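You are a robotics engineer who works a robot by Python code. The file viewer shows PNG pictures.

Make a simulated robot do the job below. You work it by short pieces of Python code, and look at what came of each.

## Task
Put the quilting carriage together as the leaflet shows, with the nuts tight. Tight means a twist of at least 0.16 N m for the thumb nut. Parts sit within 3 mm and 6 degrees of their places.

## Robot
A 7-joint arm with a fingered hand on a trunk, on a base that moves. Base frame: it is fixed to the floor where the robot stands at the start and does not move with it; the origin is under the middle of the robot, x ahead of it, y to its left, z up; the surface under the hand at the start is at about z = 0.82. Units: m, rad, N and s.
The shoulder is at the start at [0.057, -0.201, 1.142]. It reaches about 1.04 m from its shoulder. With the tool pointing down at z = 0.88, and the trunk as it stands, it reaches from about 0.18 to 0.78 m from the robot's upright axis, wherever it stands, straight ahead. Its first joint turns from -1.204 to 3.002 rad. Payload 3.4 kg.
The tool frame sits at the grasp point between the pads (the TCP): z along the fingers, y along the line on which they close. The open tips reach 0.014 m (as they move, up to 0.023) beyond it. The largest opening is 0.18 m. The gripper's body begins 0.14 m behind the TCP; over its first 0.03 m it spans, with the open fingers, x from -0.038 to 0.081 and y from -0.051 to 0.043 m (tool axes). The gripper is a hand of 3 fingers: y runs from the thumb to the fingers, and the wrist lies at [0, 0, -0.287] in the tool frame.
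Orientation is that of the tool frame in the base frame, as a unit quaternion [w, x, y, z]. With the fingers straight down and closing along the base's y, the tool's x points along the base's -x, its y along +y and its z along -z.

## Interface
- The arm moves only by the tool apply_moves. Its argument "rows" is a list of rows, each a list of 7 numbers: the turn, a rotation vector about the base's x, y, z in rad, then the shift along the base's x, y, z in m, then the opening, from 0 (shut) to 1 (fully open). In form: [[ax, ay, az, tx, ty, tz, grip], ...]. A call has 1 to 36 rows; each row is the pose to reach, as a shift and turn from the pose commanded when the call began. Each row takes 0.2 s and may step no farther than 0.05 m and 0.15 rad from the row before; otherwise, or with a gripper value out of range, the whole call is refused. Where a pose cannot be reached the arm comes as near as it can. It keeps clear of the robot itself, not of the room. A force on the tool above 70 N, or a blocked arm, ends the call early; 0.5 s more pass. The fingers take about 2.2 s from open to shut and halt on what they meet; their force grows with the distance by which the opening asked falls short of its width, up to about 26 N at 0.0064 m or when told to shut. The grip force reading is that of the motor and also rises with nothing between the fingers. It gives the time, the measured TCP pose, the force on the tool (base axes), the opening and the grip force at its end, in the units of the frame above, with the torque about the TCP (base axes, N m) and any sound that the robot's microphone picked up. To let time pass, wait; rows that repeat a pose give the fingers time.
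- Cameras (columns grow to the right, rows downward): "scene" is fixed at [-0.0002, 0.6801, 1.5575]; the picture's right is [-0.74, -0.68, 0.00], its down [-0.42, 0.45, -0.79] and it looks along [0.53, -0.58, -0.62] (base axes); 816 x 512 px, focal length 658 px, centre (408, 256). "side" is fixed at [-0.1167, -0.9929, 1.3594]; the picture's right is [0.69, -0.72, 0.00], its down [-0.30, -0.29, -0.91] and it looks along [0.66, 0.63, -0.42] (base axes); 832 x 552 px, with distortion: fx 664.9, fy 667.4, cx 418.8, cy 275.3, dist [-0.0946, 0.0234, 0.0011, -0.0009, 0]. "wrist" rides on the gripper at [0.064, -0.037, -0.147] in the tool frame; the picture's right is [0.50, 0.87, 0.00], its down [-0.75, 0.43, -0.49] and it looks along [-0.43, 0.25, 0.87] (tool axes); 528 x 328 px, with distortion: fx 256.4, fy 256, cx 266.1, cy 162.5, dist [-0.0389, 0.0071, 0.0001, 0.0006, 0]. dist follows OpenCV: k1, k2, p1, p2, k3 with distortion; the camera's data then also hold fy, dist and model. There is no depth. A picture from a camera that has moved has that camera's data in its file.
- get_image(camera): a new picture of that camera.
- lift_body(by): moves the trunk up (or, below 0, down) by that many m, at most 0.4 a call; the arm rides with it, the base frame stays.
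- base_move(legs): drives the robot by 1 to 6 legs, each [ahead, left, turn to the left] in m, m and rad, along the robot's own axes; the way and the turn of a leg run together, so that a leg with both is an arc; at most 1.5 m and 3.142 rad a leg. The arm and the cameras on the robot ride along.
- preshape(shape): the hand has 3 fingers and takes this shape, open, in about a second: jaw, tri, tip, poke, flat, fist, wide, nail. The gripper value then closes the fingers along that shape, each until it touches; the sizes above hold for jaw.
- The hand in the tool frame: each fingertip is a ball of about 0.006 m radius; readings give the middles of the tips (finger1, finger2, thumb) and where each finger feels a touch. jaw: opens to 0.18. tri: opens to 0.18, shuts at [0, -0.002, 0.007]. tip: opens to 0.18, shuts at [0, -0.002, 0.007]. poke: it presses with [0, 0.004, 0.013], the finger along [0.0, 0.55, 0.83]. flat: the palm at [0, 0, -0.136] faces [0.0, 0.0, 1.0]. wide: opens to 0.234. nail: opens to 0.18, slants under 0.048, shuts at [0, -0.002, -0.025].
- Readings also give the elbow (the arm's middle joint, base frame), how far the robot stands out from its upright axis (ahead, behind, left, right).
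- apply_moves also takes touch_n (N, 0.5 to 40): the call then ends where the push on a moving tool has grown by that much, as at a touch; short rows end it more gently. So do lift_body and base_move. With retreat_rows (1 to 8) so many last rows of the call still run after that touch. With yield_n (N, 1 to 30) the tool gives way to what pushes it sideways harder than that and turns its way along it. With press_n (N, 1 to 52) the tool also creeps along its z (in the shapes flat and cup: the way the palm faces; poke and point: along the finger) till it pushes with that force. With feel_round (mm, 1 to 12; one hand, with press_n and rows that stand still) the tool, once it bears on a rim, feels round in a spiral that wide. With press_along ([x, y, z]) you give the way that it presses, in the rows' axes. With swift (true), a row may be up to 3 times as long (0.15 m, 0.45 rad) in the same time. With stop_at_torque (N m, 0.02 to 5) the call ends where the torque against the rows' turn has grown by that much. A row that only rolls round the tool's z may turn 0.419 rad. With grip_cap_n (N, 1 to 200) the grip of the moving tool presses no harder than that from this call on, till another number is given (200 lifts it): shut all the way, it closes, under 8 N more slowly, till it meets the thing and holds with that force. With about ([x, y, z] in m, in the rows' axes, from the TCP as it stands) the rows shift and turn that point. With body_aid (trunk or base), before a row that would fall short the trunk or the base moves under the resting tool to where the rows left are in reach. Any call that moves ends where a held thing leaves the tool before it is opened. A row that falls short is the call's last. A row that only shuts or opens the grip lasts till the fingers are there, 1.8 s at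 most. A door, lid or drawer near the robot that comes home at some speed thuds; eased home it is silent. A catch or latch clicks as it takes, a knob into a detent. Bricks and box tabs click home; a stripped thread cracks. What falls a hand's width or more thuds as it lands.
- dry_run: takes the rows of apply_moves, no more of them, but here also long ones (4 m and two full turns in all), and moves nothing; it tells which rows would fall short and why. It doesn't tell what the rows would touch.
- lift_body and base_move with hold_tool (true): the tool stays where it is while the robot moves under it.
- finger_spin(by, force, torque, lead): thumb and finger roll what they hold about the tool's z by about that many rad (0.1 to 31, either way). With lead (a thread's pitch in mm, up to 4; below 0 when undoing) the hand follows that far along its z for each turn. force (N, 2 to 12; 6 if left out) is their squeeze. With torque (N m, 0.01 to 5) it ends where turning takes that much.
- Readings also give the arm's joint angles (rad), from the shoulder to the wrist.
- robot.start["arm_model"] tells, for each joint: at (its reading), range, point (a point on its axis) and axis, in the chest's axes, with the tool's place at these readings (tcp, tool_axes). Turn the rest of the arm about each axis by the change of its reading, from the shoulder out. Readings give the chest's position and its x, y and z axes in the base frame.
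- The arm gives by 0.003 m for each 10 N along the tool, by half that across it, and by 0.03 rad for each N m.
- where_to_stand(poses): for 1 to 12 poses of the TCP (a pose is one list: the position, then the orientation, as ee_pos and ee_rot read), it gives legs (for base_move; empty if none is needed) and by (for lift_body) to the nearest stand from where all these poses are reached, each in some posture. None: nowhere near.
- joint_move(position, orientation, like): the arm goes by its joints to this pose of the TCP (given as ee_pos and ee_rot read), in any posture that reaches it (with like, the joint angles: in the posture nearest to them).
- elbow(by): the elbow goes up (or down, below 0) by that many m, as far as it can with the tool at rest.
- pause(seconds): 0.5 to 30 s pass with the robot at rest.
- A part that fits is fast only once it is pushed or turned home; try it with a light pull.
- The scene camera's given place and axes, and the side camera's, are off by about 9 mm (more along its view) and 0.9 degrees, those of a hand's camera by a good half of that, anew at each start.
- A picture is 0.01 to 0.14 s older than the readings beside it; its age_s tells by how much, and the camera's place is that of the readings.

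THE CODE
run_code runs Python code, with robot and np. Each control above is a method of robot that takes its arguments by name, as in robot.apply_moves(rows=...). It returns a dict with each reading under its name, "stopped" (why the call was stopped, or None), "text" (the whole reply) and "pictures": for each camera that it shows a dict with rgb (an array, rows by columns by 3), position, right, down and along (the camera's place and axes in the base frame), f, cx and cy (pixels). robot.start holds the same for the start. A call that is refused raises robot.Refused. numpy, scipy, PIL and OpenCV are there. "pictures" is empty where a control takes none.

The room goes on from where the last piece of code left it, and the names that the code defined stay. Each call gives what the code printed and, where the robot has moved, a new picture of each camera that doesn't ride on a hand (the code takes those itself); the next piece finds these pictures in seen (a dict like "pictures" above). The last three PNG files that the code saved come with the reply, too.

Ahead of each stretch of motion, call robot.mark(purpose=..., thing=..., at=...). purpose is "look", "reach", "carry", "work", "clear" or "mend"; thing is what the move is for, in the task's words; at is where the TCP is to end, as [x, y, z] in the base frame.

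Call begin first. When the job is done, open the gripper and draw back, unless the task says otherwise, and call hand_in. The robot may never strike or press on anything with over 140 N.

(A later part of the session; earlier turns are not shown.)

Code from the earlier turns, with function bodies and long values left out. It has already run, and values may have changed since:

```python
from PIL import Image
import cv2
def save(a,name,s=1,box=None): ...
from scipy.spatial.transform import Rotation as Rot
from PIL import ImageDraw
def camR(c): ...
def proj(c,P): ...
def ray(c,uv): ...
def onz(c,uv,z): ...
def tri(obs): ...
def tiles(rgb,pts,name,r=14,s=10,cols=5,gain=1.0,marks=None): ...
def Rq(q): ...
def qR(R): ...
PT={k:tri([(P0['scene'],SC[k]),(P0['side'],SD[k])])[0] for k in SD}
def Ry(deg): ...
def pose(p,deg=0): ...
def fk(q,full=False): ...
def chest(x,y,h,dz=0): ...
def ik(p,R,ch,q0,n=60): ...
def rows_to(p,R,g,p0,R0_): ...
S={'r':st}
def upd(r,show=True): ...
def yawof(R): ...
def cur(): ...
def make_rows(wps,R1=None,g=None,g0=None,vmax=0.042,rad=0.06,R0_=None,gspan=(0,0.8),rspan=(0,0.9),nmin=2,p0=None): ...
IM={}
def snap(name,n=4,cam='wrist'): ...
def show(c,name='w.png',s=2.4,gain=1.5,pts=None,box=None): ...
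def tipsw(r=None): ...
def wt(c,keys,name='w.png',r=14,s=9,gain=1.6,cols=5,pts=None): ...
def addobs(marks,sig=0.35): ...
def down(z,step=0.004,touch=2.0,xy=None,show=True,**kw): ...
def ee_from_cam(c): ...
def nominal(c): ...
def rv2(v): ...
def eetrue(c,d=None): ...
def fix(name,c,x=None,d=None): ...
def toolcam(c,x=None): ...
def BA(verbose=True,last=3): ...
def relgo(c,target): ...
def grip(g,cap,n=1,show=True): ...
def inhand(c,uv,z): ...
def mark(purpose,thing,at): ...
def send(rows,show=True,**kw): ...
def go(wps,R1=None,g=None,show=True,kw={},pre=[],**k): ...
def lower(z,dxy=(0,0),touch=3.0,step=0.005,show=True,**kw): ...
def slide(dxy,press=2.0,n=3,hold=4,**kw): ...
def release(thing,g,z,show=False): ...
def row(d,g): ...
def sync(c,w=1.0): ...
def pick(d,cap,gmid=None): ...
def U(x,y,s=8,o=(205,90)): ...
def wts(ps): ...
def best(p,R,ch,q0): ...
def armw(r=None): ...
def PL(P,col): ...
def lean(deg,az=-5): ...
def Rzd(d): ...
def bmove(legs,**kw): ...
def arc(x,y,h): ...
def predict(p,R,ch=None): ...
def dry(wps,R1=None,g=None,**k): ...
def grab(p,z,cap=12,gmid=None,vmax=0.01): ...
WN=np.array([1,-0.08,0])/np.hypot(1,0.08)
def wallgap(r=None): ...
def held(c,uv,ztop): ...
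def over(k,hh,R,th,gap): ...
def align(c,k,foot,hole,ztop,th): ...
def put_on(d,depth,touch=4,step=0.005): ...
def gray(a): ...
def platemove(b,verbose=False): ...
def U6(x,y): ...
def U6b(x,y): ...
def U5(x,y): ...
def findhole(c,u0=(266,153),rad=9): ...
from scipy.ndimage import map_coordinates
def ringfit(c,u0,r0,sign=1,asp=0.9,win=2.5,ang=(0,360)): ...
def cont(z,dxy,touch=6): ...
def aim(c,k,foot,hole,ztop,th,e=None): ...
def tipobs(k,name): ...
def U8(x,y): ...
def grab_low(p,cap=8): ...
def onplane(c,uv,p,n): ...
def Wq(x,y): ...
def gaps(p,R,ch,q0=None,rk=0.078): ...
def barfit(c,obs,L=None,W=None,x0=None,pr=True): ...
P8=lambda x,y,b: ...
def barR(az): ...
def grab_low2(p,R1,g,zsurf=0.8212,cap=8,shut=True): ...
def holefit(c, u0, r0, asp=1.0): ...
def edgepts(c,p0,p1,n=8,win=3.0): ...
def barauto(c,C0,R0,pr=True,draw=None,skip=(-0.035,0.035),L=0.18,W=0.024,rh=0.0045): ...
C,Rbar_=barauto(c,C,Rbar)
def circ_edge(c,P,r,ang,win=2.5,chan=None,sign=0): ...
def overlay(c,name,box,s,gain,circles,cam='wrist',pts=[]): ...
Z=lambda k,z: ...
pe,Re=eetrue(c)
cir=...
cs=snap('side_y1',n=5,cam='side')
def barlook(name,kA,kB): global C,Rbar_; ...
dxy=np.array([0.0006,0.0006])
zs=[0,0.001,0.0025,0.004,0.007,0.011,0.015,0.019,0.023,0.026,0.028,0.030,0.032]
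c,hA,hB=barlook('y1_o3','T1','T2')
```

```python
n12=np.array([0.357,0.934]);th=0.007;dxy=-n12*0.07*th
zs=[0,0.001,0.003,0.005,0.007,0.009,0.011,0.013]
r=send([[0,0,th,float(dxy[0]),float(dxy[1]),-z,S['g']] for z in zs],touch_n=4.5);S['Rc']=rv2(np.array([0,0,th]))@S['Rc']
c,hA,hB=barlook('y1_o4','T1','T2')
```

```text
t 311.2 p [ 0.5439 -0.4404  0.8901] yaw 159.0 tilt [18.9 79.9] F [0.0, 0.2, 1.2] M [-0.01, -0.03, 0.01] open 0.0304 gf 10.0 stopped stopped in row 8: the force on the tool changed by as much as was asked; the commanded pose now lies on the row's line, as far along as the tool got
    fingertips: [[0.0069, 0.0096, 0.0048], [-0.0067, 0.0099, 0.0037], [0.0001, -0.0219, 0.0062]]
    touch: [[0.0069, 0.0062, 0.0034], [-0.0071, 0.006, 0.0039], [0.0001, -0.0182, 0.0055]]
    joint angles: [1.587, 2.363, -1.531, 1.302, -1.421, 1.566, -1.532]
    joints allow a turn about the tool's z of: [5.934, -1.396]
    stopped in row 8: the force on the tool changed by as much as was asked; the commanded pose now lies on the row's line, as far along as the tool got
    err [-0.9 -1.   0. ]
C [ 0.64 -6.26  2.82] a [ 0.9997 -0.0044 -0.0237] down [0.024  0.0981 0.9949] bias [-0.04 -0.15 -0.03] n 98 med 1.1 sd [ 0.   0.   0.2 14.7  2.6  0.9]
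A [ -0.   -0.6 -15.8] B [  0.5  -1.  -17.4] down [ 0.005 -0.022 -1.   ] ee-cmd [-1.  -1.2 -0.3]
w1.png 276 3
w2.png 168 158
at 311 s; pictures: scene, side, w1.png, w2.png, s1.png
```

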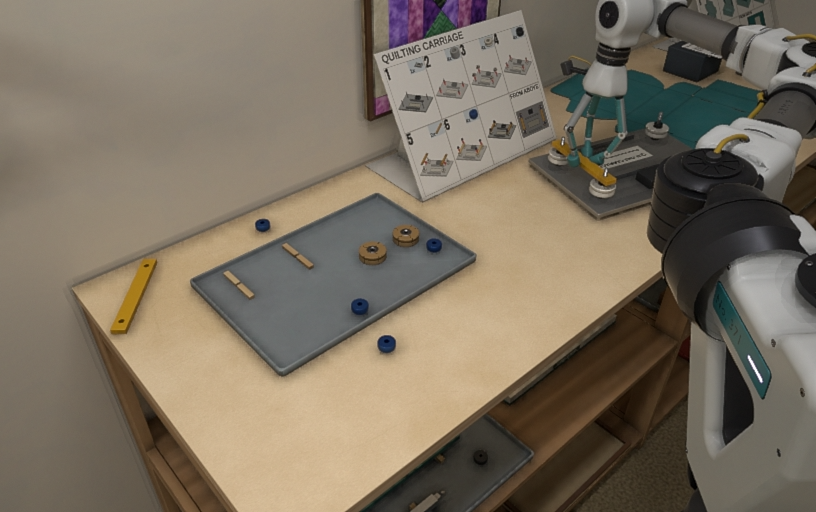

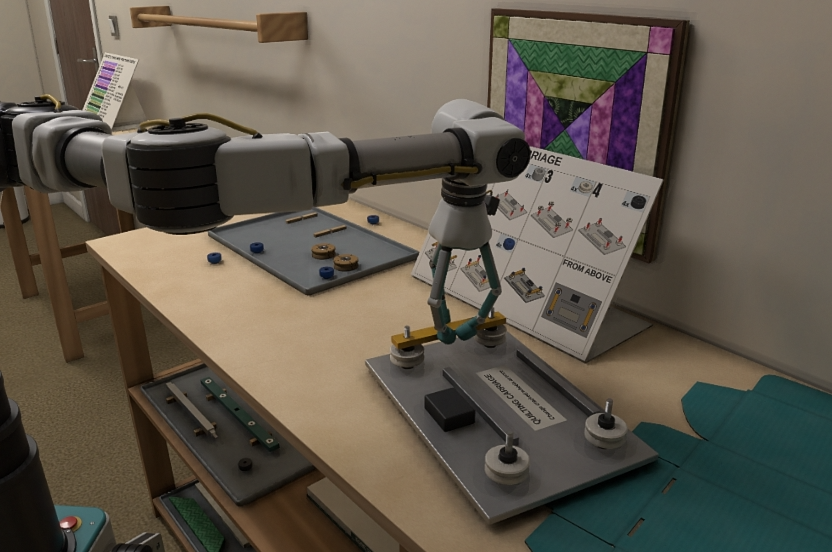

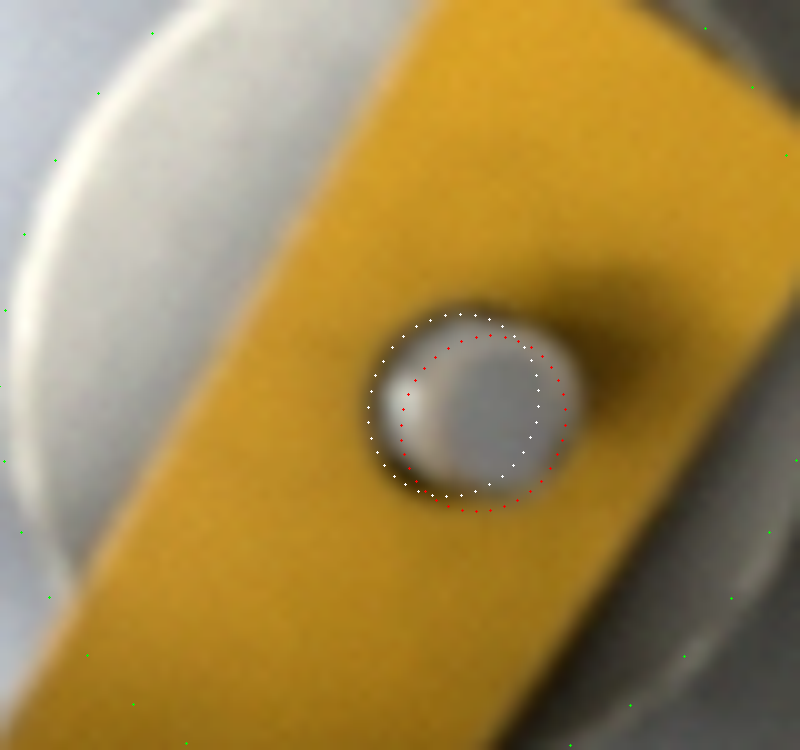

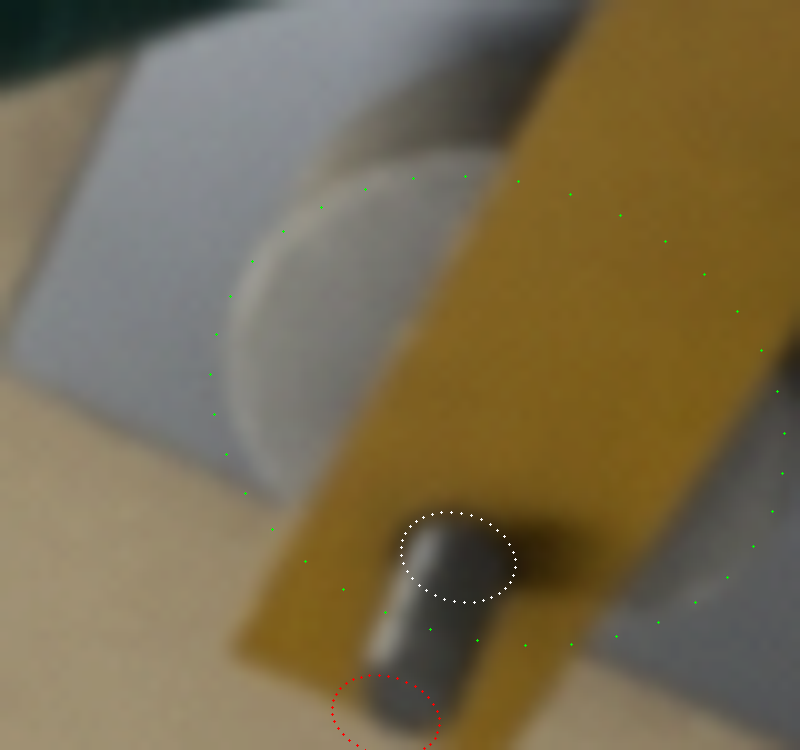

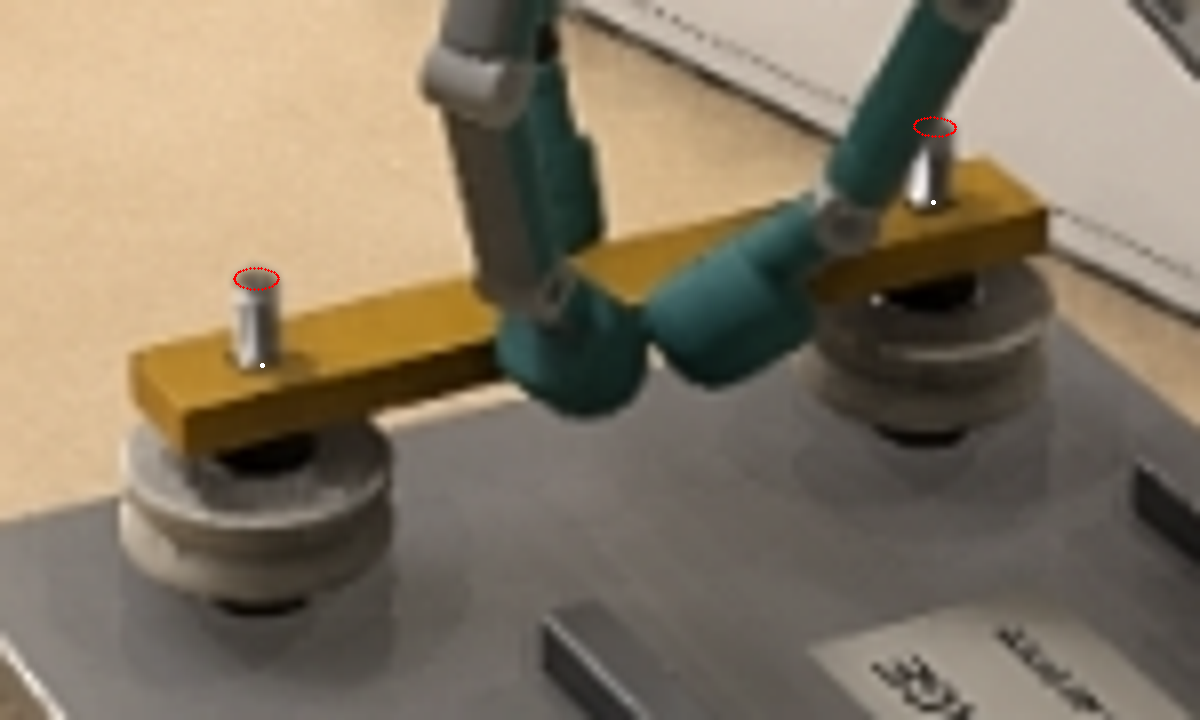

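```python
A2=np.array([0.947,0.3311,0.831]);B2=np.array([0.8483,0.4308,0.831]);C2=(A2+B2)/2;az2=np.degrees(np.arctan2(*(B2-A2)[1::-1]));print(az2)
print(S['r']['stands out'],S['r']['robot x, y, heading'])
for st in[(0.003,0.121,70),(0.003,0.2,55),(0.0,0.27,45),(0.0,0.27,55),(0.0,0.33,45),(0.0,0.35,55)]:
  for psi in(az2,az2-180):
    for ln in(0,4):
        R=lean(ln,-5)@Ry(psi);t=C2-R@[0,-0.0065,0];t[2]=0.835
        cam=t+R@np.array([0.064,-0.037,-0.147])
        q0=np.array([1.34,1.2,-0.88,0.75,-1.95,1.65,1.33-np.radians(psi-25-20)])
        print(st,round(psi),ln,gaps(t,R,chest(*st),q0),'cam',round(0.957*WN[0]-cam@WN,3))
```

```text
134.7112132342563
[0.27, 0.278, 0.258, 0.873] [0.0026, 0.1211, 0.737]
(0.003, 0.121, 70) 135 0 ('q', [1.57, 1.07, -1.2, 0.3, -1.84, 1.59, -0.34], 'e', np.float64(0.0), 'wall', 0.0138, 'leaf', np.float64(0.386), 'knuckle', np.float64(0.0429)) cam 0.021
(0.003, 0.121, 70) 135 4 ('q', [1.51, 1.16, -1.21, 0.53, -1.82, 1.55, -0.21], 'e', np.float64(0.0), 'wall', 0.0262, 'leaf', np.float64(0.359), 'knuckle', np.float64(0.0475)) cam 0.032
(0.003, 0.121, 70) -45 0 ('q', [1.66, 0.92, -0.97, 0.03, -2.15, 1.54, 2.65], 'e', np.float64(25.0), 'wall', 0.0126, 'leaf', np.float64(0.419), 'knuckle', np.float64(0.0087)) cam 0.158
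(0.003, 0.121, 70) -45 4 ('q', [1.53, 1.09, -1.13, 0.39, -1.91, 1.55, 2.86], 'e', np.float64(0.0), 'wall', 0.0214, 'leaf', np.float64(0.381), 'knuckle', np.float64(0.0134)) cam 0.168
(0.003, 0.2, 55) 135 0 ('q', [1.6, 0.84, -1.24, 0.28, -1.85, 1.59, -0.39], 'e', np.float64(0.0), 'wall', 0.017, 'leaf', np.float64(0.399), 'knuckle', np.float64(0.0429)) cam 0.021
(0.003, 0.2, 55) 135 4 ('q', [1.57, 0.94, -1.28, 0.52, -1.81, 1.55, -0.25], 'e', np.float64(0.0), 'wall', 0.0286, 'leaf', np.float64(0.371), 'knuckle', np.float64(0.0475)) cam 0.032
(0.003, 0.2, 55) -45 0 ('q', [1.66, 0.7, -0.89, 0.03, -2.23, 1.54, 2.62], 'e', np.float64(19.5), 'wall', 0.0158, 'leaf', np.float64(0.428), 'knuckle', np.float64(0.0087)) cam 0.158
(0.003, 0.2, 55) -45 4 ('q', [1.58, 0.87, -1.19, 0.39, -1.91, 1.55, 2.82], 'e', np.float64(0.0), 'wall', 0.024, 'leaf', np.float64(0.393), 'knuckle', np.float64(0.0134)) cam 0.168
(0.0, 0.27, 45) 135 0 ('q', [1.63, 0.65, -1.19, 0.14, -1.92, 1.57, -0.52], 'e', np.float64(0.0), 'wall', 0.0261, 'leaf', np.float64(0.426), 'knuckle', np.float64(0.0429)) cam 0.021
(0.0, 0.27, 45) 135 4 ('q', [1.6, 0.8, -1.3, 0.46, -1.82, 1.54, -0.34], 'e', np.float64(0.0), 'wall', 0.0337, 'leaf', np.float64(0.395), 'knuckle', np.float64(0.0475)) cam 0.032
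(0.0, 0.27, 45) -45 0 ('q', [1.66, 0.58, -0.19, 0.03, -2.86, 1.55, 2.55], 'e', np.float64(37.3), 'wall', 0.0212, 'leaf', np.float64(0.439), 'knuckle', np.float64(0.0087)) cam 0.158
(0.0, 0.27, 45) -45 4 ('q', [1.61, 0.71, -1.22, 0.31, -1.9, 1.53, 2.73], 'e', np.float64(0.0), 'wall', 0.0301, 'leaf', np.float64(0.417), 'knuckle', np.float64(0.0134)) cam 0.168
(0.0, 0.27, 55) 135 0 ('q', [1.55, 1.04, -1.26, 0.51, -1.77, 1.6, -0.36], 'e', np.float64(0.0), 'wall', 0.0152, 'leaf', np.float64(0.391), 'knuckle', np.float64(0.0429)) cam 0.021
(0.0, 0.27, 55) 135 4 ('q', [1.52, 1.11, -1.24, 0.68, -1.79, 1.55, -0.27], 'e', np.float64(0.0), 'wall', 0.0293, 'leaf', np.float64(0.374), 'knuckle', np.float64(0.0475)) cam 0.032
(0.0, 0.27, 55) -45 0 ('q', [1.57, 0.97, -1.2, 0.38, -1.85, 1.6, 2.72], 'e', np.float64(0.0), 'wall', 0.0109, 'leaf', np.float64(0.411), 'knuckle', np.float64(0.0087)) cam 0.158
(0.0, 0.27, 55) -45 4 ('q', [1.49, 1.05, -1.13, 0.59, -1.89, 1.57, 2.83], 'e', np.float64(0.0), 'wall', 0.0235, 'leaf', np.float64(0.388), 'knuckle', np.float64(0.0134)) cam 0.168
(0.0, 0.33, 45) 135 0 ('q', [1.59, 0.86, -1.28, 0.41, -1.79, 1.59, -0.46], 'e', np.float64(0.0), 'wall', 0.0215, 'leaf', np.float64(0.413), 'knuckle', np.float64(0.0429)) cam 0.021
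(0.0, 0.33, 45) 135 4 ('q', [1.56, 0.95, -1.29, 0.61, -1.79, 1.55, -0.34], 'e', np.float64(0.0), 'wall', 0.0339, 'leaf', np.float64(0.395), 'knuckle', np.float64(0.0475)) cam 0.032
(0.0, 0.33, 45) -45 0 ('q', [1.61, 0.77, -1.21, 0.24, -1.88, 1.58, 2.61], 'e', np.float64(0.0), 'wall', 0.0191, 'leaf', np.float64(0.435), 'knuckle', np.float64(0.0087)) cam 0.158
(0.0, 0.33, 45) -45 4 ('q', [1.55, 0.89, -1.2, 0.51, -1.88, 1.56, 2.75], 'e', np.float64(0.0), 'wall', 0.0286, 'leaf', np.float64(0.411), 'knuckle', np.float64(0.0134)) cam 0.168
(0.0, 0.35, 55) 135 0 ('q', [1.48, 1.21, -1.21, 0.65, -1.74, 1.6, -0.4], 'e', np.float64(0.0), 'wall', 0.0177, 'leaf', np.float64(0.4), 'knuckle', np.float64(0.0429)) cam 0.021
(0.0, 0.35, 55) 135 4 ('q', [1.41, 1.27, -1.15, 0.8, -1.77, 1.56, -0.32], 'e', np.float64(0.0), 'wall', 0.0324, 'leaf', np.float64(0.388), 'knuckle', np.float64(0.0475)) cam 0.032
(0.0, 0.35, 55) -45 0 ('q', [1.48, 1.16, -1.16, 0.56, -1.8, 1.61, 2.7], 'e', np.float64(0.0), 'wall', 0.0119, 'leaf', np.float64(0.414), 'knuckle', np.float64(0.0087)) cam 0.158
(0.0, 0.35, 55) -45 4 ('q', [1.39, 1.22, -1.07, 0.73, -1.84, 1.58, 2.79], 'e', np.float64(0.0), 'wall', 0.026, 'leaf', np.float64(0.399), 'knuckle', np.float64(0.0134)) cam 0.168
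at 311 s; pictures: none, as the robot has not moved
```

```python
p=S['cmd'].copy()
release('yellow bar',0.27,0.935,show=True)
c=snap('y1_done');show(c,'w.png',s=2.4,pts={k:PT[k] for k in('T1','T2')})
cs=snap('side_y1done',n=6,cam='side');overlay(cs,'s1.png',(380,295,530,385),8,1.4,[(PT[k],0.0039,(255,0,0)) for k in('T1','T2')],cam='side')
```

```text
t 313.2 p [ 0.5447 -0.4398  0.933 ] yaw 158.9 tilt [18.6 77.9] F [-0.2, 0.7, -0.3] M [0.01, 0.02, 0.0] open 0.0484 gf 0.0 stopped None
    fingertips: [[0.0276, 0.0161, 0.007], [-0.0275, 0.0154, 0.0072], [-0.0004, -0.0309, 0.0064]]
    joint angles: [1.517, 2.365, -1.433, 1.288, -1.388, 1.625, -1.531]
    joints allow a turn about the tool's z of: [5.934, -1.396]
    err [-0.1 -0.4 -2. ]
at 313 s; pictures: scene, side, w.png, s1.png
```

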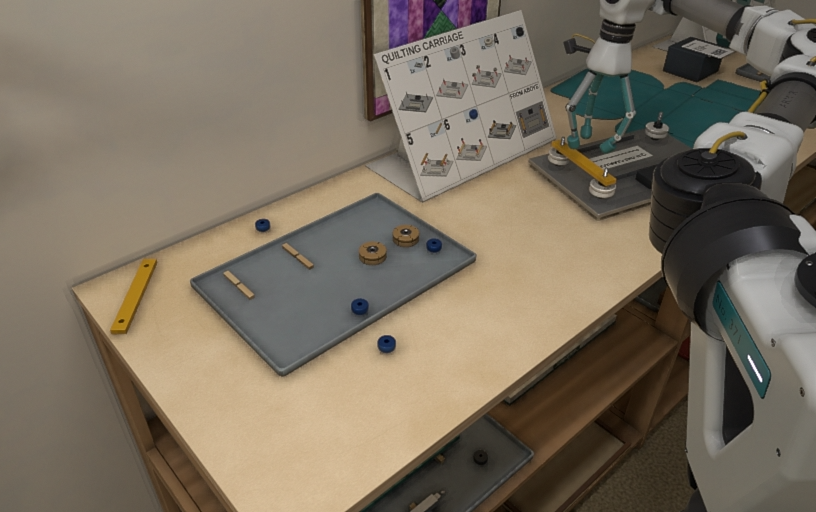

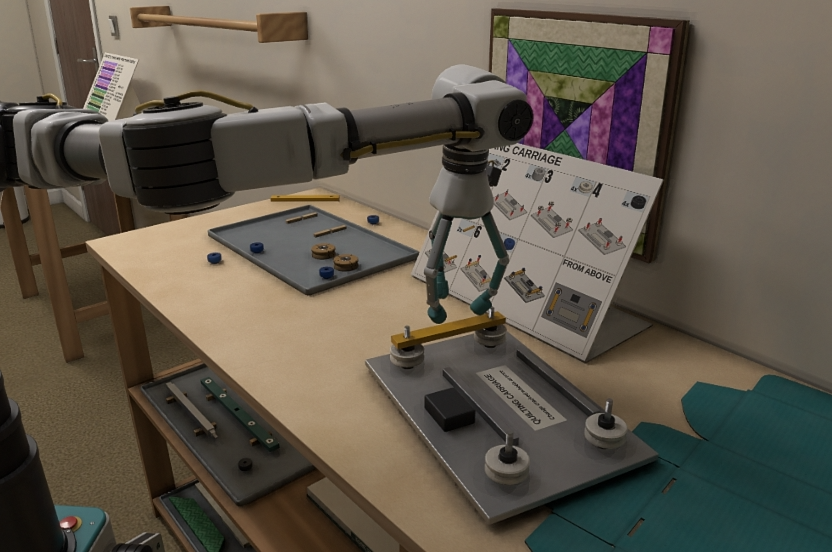

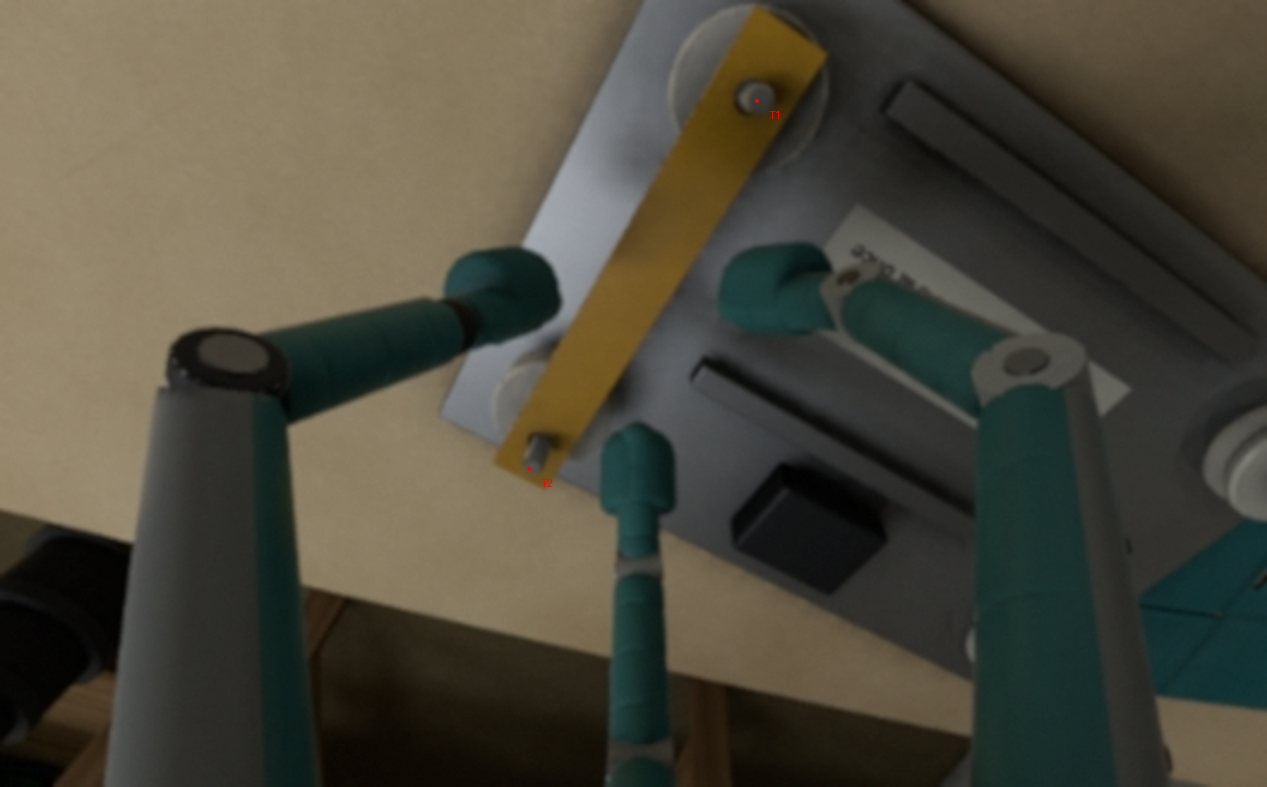

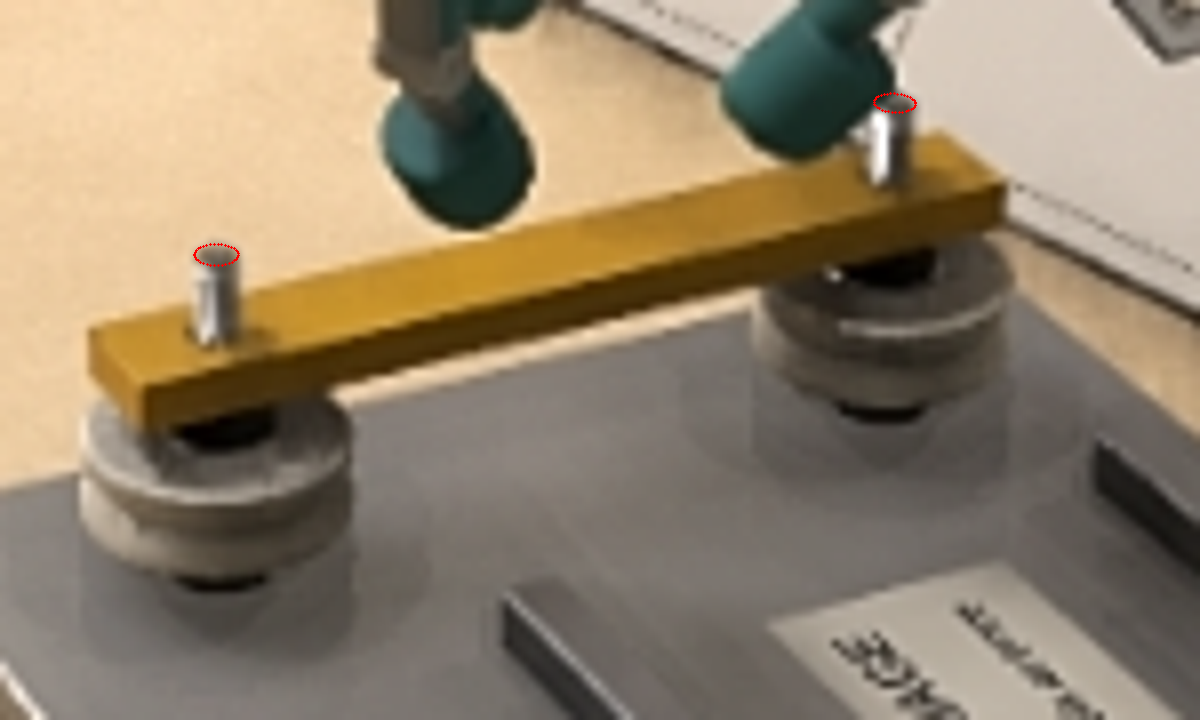

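```python
mark('reach','yellow bar',[0.89,0.392,0.835])
r=go([[0.55,-0.36,0.965],[0.655,0.0,0.965]],Ry(112),0.27,rad=0.08)
leg=arc(0.0,0.2,65);print(leg)
r=bmove([leg])
c=snap('to_y2');sync(c,0.8);S['Rc']=eetrue(c)[1];print(S['cmd'],yawof(S['Rc']),S['Rc'][:,2])
show(c,'w.png',s=2.4,pts={k:PT[k] for k in('Y2a','Y2b','N2','N3','N4')})
```

```text
t 317.5 p [ 0.6534 -0.0017  0.9631] yaw 112.2 tilt [-1.1  5.6] F [-0.7, -0.4, -0.2] M [0.0, 0.04, 0.03] open 0.0484 gf 0.0 stopped None
    fingertips: [[0.0276, 0.0161, 0.007], [-0.0275, 0.0154, 0.0072], [-0.0004, -0.0309, 0.0064]]
    joint angles: [1.229, 1.66, -0.892, 1.721, -1.501, 1.785, 0.431]
    joints allow a turn about the tool's z of: [2.443, -3.316]
    err [-1.6 -1.7 -1.9]
[np.float64(0.06238458050652265), np.float64(0.04922223995389597), np.float64(0.39746401379631424)]
t 319.6 p [0.6472 0.3399 0.9628] yaw 135.1 tilt [-1.4  7.1] F [0.1, 0.2, -0.2] M [-0.01, -0.01, 0.01] open 0.0484 gf 0.2 stopped None
    fingertips: [[0.0276, 0.0161, 0.007], [-0.0275, 0.0154, 0.0072], [-0.0004, -0.0309, 0.0064]]
    joint angles: [1.229, 1.66, -0.892, 1.721, -1.501, 1.784, 0.431]
   base [-0.0011, 0.2037, 1.135] chest [0.0202, 0.2321, 1.155] out [0.476, 0.282, 0.266, 0.67]
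[0.64721561 0.33982519 0.96256557] 135.03672195278008 [-0.00153329  0.00597763 -0.99998096]
at 320 s; pictures: scene, side, w.png
```

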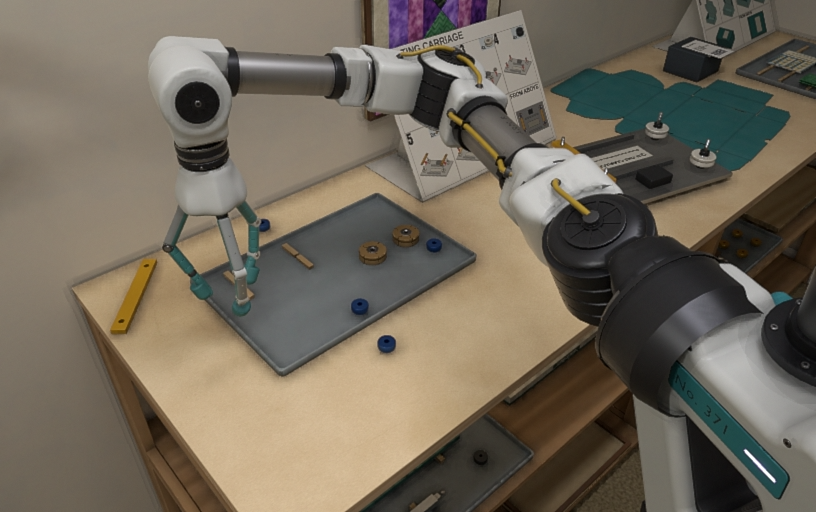

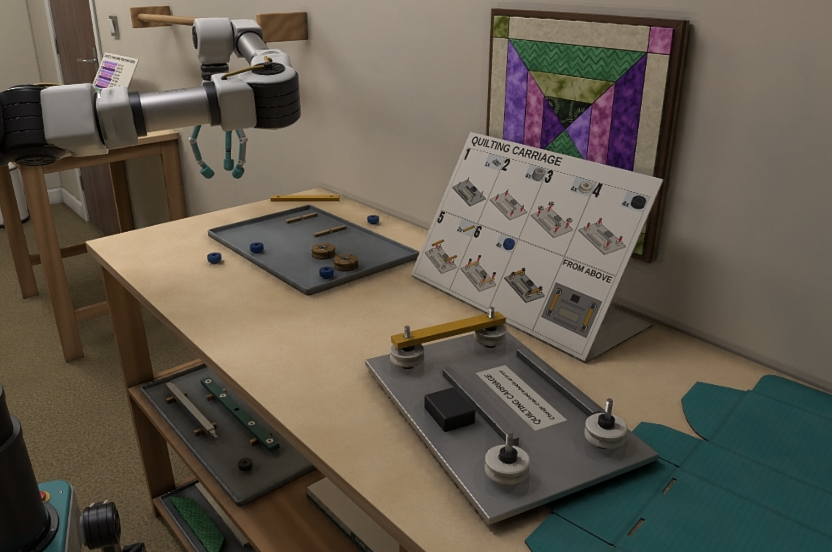

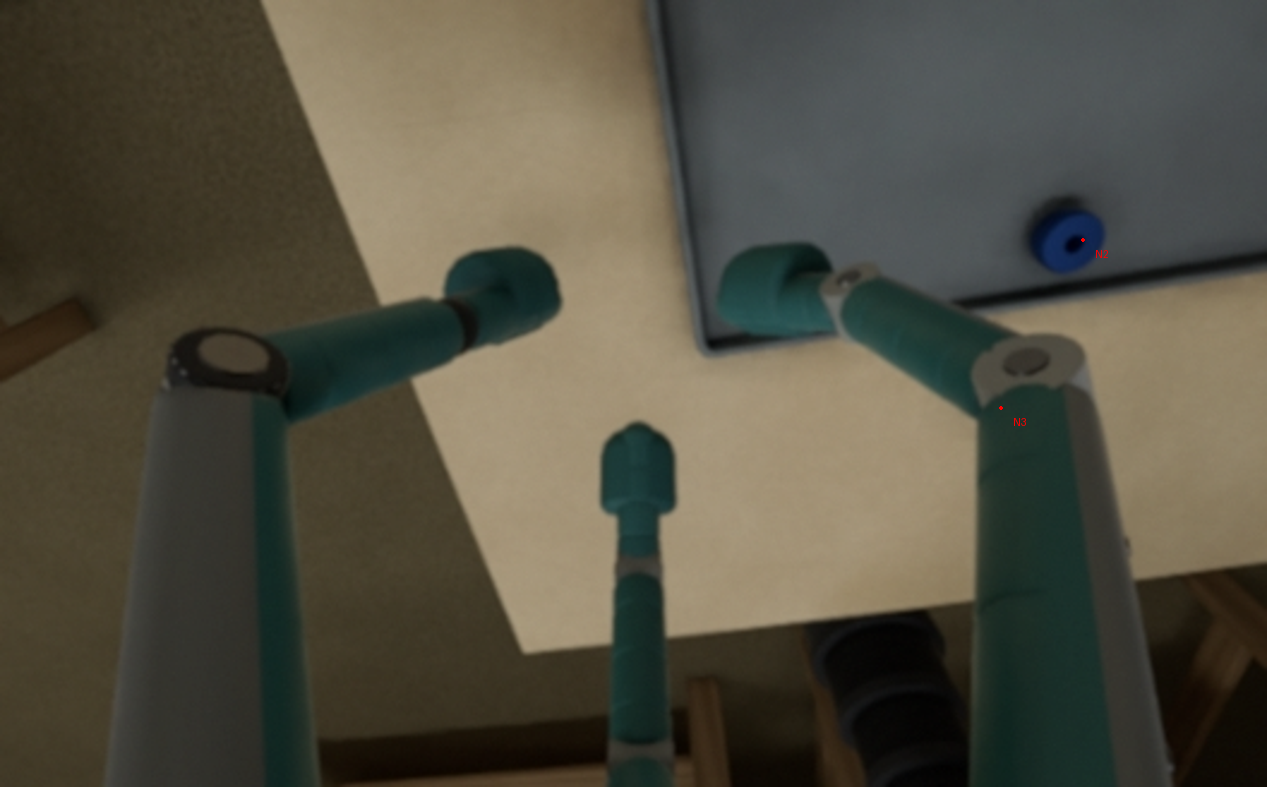

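```python
S['Rc']=rv2(0.5*Rot.from_matrix(S['Rc']@Ry(134.9).T).as_rotvec())@Ry(134.9)
a2=(B2-A2)/np.linalg.norm(B2-A2)
RY2=lean(3,0)@Ry(az2)
G2=C2+0.006*a2
t=G2-RY2@[0,-0.0065,0];t[2]=0.835;th_=t+[-0.008,0,0.04]
ch=(np.array(S['r']['chest position']),np.array(S['r']['chest axes']).T)
for p in(t,th_): print(p,gaps(p,RY2,ch,np.array([1.5,1.1,-1.2,0.5,-1.8,1.55,-0.2])),'cam',0.957*WN[0]-(p+RY2@np.array([0.064,-0.037,-0.147]))@WN)
wps=[[0.82,0.375,0.925],th_];dry(wps,RY2,0.27,rspan=(0,0.6))
r=go(wps,RY2,0.27,rspan=(0,0.6),vmax=0.036)
c=snap('y2_h');sync(c,0.7);print(wallgap())
show(c,'w.png',s=2.4,pts={k:PT[k] for k in('Y2a','Y2b')})
```

```text
[0.88881583 0.380641   0.835     ] ('q', [1.52, 1.21, -1.37, 0.64, -1.68, 1.51, -0.22], 'e', np.float64(0.0), 'wall', 0.0263, 'leaf', np.float64(0.369), 'knuckle', np.float64(0.0509)) cam 0.03344295716244572
[0.88081583 0.380641   0.875     ] ('q', [1.62, 1.24, -1.41, 0.7, -1.69, 1.58, -0.19], 'e', np.float64(0.0), 'wall', 0.0325, 'leaf', np.float64(0.369), 'knuckle', np.float64(0.0589)) cam 0.0414174793907347
10 every row is in reach
t 322.3 p [0.8826 0.3821 0.8744] yaw 135.0 tilt [44.9 -1.3] F [0.6, 0.0, -1.1] M [0.0, -0.01, -0.02] open 0.0484 gf 0.1 stopped None
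    fingertips: [[0.0276, 0.0161, 0.007], [-0.0256, 0.0157, 0.0068], [-0.0004, -0.0309, 0.0064]]
    joint angles: [1.344, 1.216, -0.859, 0.745, -1.974, 1.7, -0.201]
    joints allow a turn about the tool's z of: [3.142, -2.793]
    err [ 1.8  1.5 -0.6]
(0.0291, array([0.93 , 0.291, 1.164]))
at 322 s; pictures: scene, side, w.png
```

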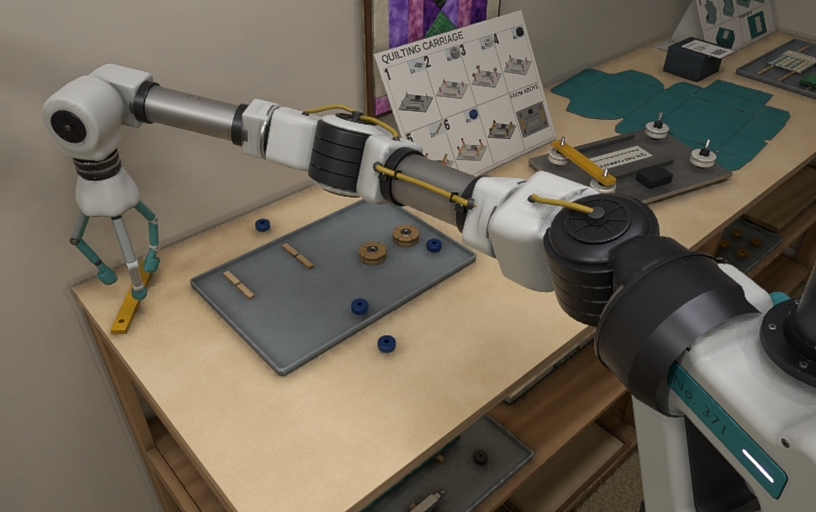

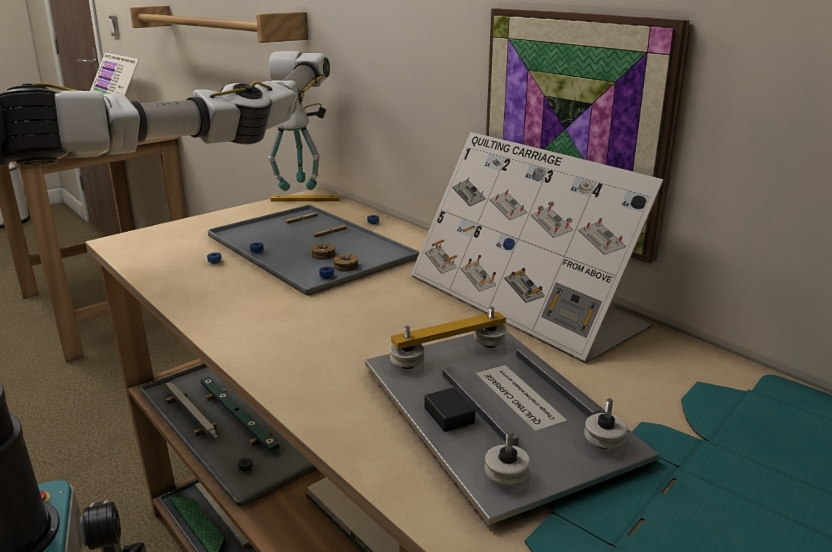

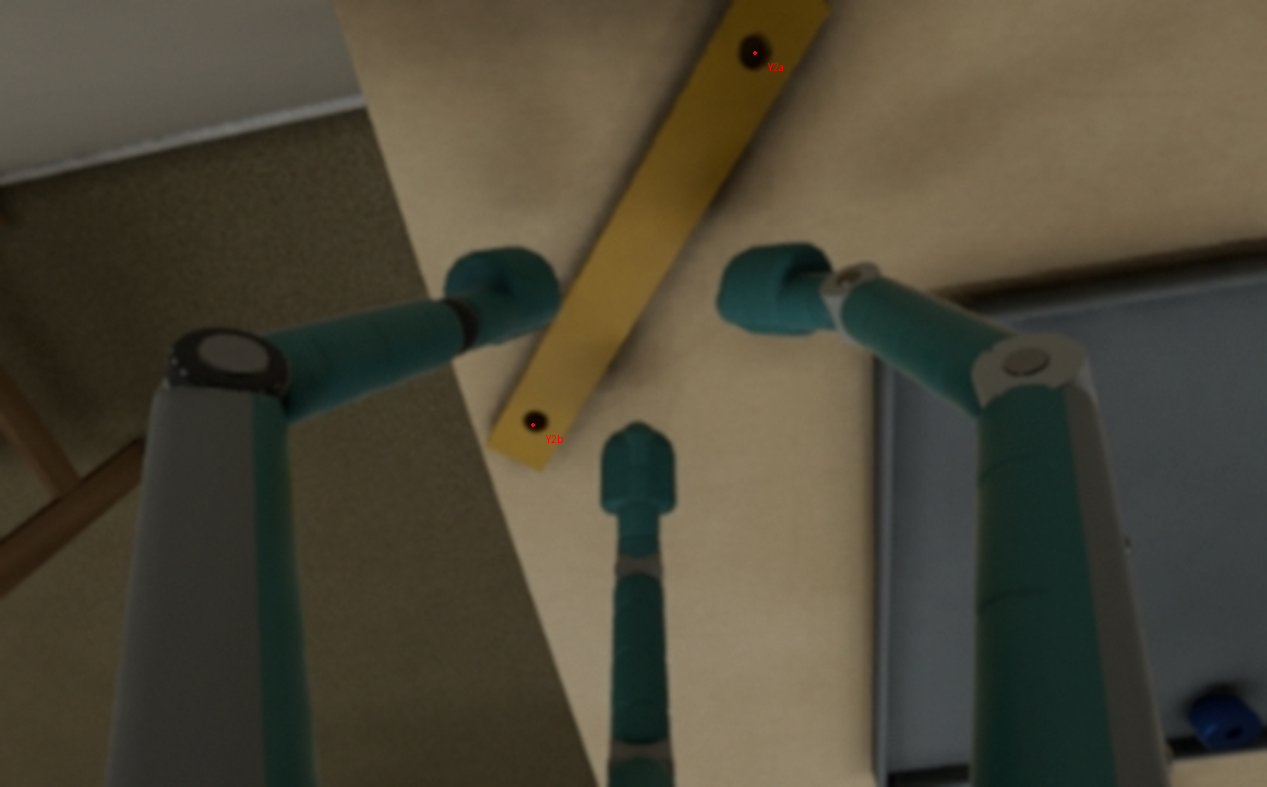

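```python
cf=fix('wrist',c);fa=holefit(c,(755/2.4,52/2.4),7);fb=holefit(c,(536/2.4,421/2.4),4.7,0.85)
A=onz(cf,fa[0],0.8312);B=onz(cf,fb[0],0.8312);print(A,B,np.linalg.norm(A-B))
A=0.6*A+0.4*A2;B=0.4*B+0.6*B2
t=(A+B)/2+0.005*a2-RY2@[0,-0.0065,0]+(RY2@[0,0,0.007])*[1,1,0]*0.3
ok=grab_low2(t,RY2,0.26,shut=False)
print(wallgap())
if ok:
    r=send([row([0,0,0],0.15)]*3,grip_cap_n=10)
c=snap('y2_g');show(c,'w.png',s=2.4,pts={'a':A,'b':B})
C,Rbar_=barauto(c,np.array([0.005,-0.0062,0.0035]),Rbar_)
print('tips in bar frame',((np.array(S['r']['fingertips'])-C)@Rbar_*1000).round(1))
```

```text
[0.94729808 0.33120901 0.8312    ] [0.84961788 0.42932047 0.8312    ] 0.13844594969862442
t 325.5 p [0.8884 0.3795 0.8353] yaw 135.0 tilt [44.9 -1.3] F [0.4, 0.0, 0.3] M [-0.01, 0.0, 0.01] open 0.0471 gf 0.1 stopped stopped in row 13: the force on the tool changed by as much as was asked; the commanded pose now lies on the row's line, as far along as the tool got
    fingertips: [[0.0266, 0.0149, 0.0071], [-0.0256, 0.0157, 0.0068], [0.0, -0.03, 0.008]]
    touch: [-, [-0.0244, 0.0185, 0.0142], -]
    joint angles: [1.278, 1.199, -0.859, 0.695, -1.95, 1.621, -0.225]
    joints allow a turn about the tool's z of: [3.142, -2.618]
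    stopped in row 13: the force on the tool changed by as much as was asked; the commanded pose now lies on the row's line, as far along as the tool got
    err [-1.2 -0.2  0. ]
(0.0245, array([0.934, 0.287, 1.125]))
t 327.3 p [0.8885 0.3793 0.8352] yaw 135.0 tilt [46.8 -2.1] F [-0.1, 0.9, -0.3] M [-0.04, 0.0, 0.01] open 0.03 gf 9.9 stopped None
    mean force: [-0.28, 0.09, -0.16]
    fingertips: [[0.011, 0.0089, 0.0047], [-0.011, 0.0079, 0.0057], [0.0006, -0.0233, 0.0069]]
    touch: [[0.0106, 0.0052, 0.0061], [-0.0113, 0.0047, 0.0067], [-0.0002, -0.0202, 0.0066]]
    joint angles: [1.278, 1.199, -0.859, 0.696, -1.95, 1.621, -0.225]
    joints allow a turn about the tool's z of: [3.142, -2.618]
    err [-1.1 -0.4 -0.1]
C [ 5.48 -7.16  5.37] a [0.9997 0.0023 0.0229] down [-0.023   0.0316  0.9992] bias [-0.04  0.1   0.91] n 109 med 1.23 sd [0.1 0.1 0.2 9.9 3.1 0.8]
tips in bar frame [[  5.5  16.1  -0.3]
 [-16.4  15.1   1.2]
 [ -4.9 -16.2   1.1]]
at 327 s; pictures: scene, side, w.png
```

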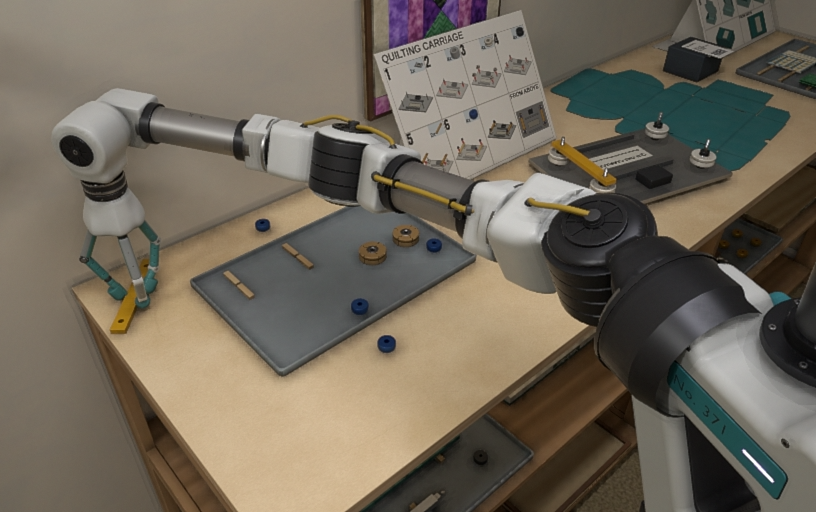

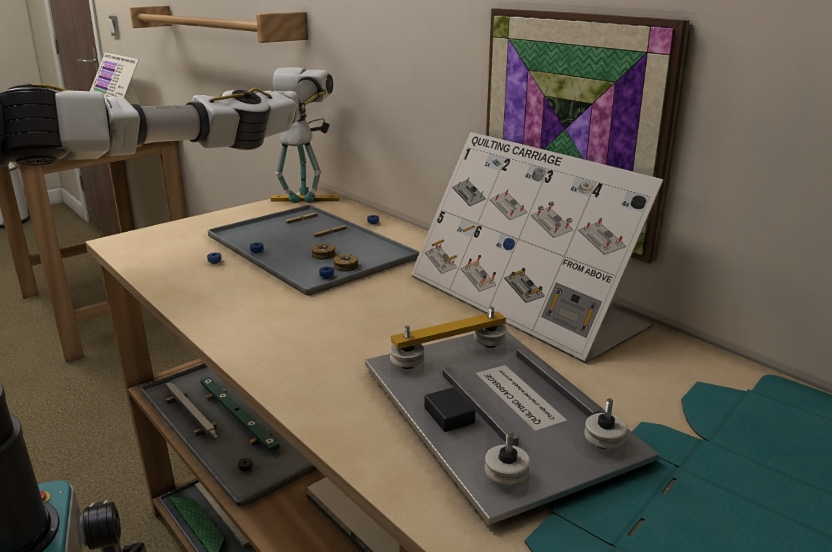

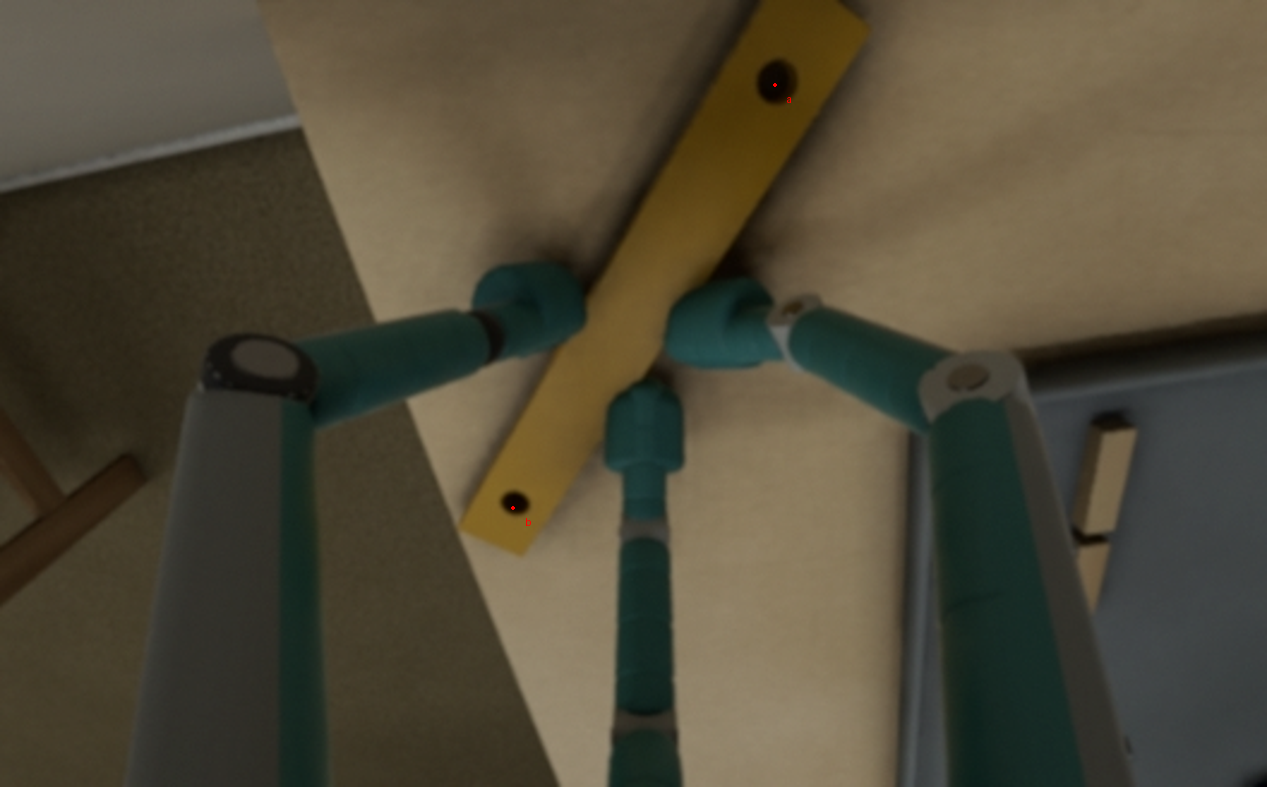

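```python
sync(c,0.5);p=S['cmd'].copy()
az34=np.degrees(np.arctan2(*(PT['T4']-PT['T3'])[1::-1]));M34=(PT['T3']+PT['T4'])/2;print(az34,M34)
Rm=Ry(az34+180+55)
wps=[p+[-0.003,0,0.05],[0.80,0.36,0.94],[0.62,0.26,0.975]]
dry(wps,Rm,rspan=(0.3,1.0),vmax=0.03,rad=0.04)
mark('carry','yellow bar',[M34[0],M34[1],0.89])
r=go(wps,Rm,rspan=(0.3,1.0),vmax=0.03,rad=0.04)
c=snap('y2_up');show(c,'w.png',s=2.4,pts={k:PT[k] for k in('N1','N2','N3','N4')})
C,Rbar_=barauto(c,C,Rbar_)
print('tips in bar frame',((np.array(S['r']['fingertips'])-C)@Rbar_*1000).round(1))
```

```text
-20.879810784094264 [ 0.45017823 -0.6854822   0.90434158]
18 every row is in reach
t 331.4 p [0.6185 0.2601 0.9751] yaw -145.8 tilt [-1.3 -2.5] F [0.6, -0.6, -1.0] M [-0.01, 0.01, 0.0] open 0.0291 gf 9.3 stopped None
    fingertips: [[0.0116, 0.0087, 0.0057], [-0.0124, 0.0086, 0.0059], [0.0006, -0.0233, 0.0069]]
    touch: [[0.0121, 0.0051, 0.012], [-0.0126, 0.0044, 0.0052], [0.0007, -0.0194, 0.0077]]
    joint angles: [1.234, 1.927, -0.972, 1.883, -1.375, 1.693, -1.023]
    joints allow a turn about the tool's z of: [4.538, -1.92]
    err [-1.5  0.1  0.1]
C [ 5.45 -6.72  9.06] a [0.9832 0.0169 0.1816] down [-0.1791 -0.0996  0.9788] bias [ 0.3  -0.36  0.38] n 97 med 0.96 sd [0.1 0.  0.1 9.7 2.4 1.9]
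tips in bar frame [[  5.7  14.8  -5.9]
 [-17.9  15.6  -1.4]
 [ -5.4 -16.5   0.4]]
at 331 s; pictures: scene, side, w.png
```

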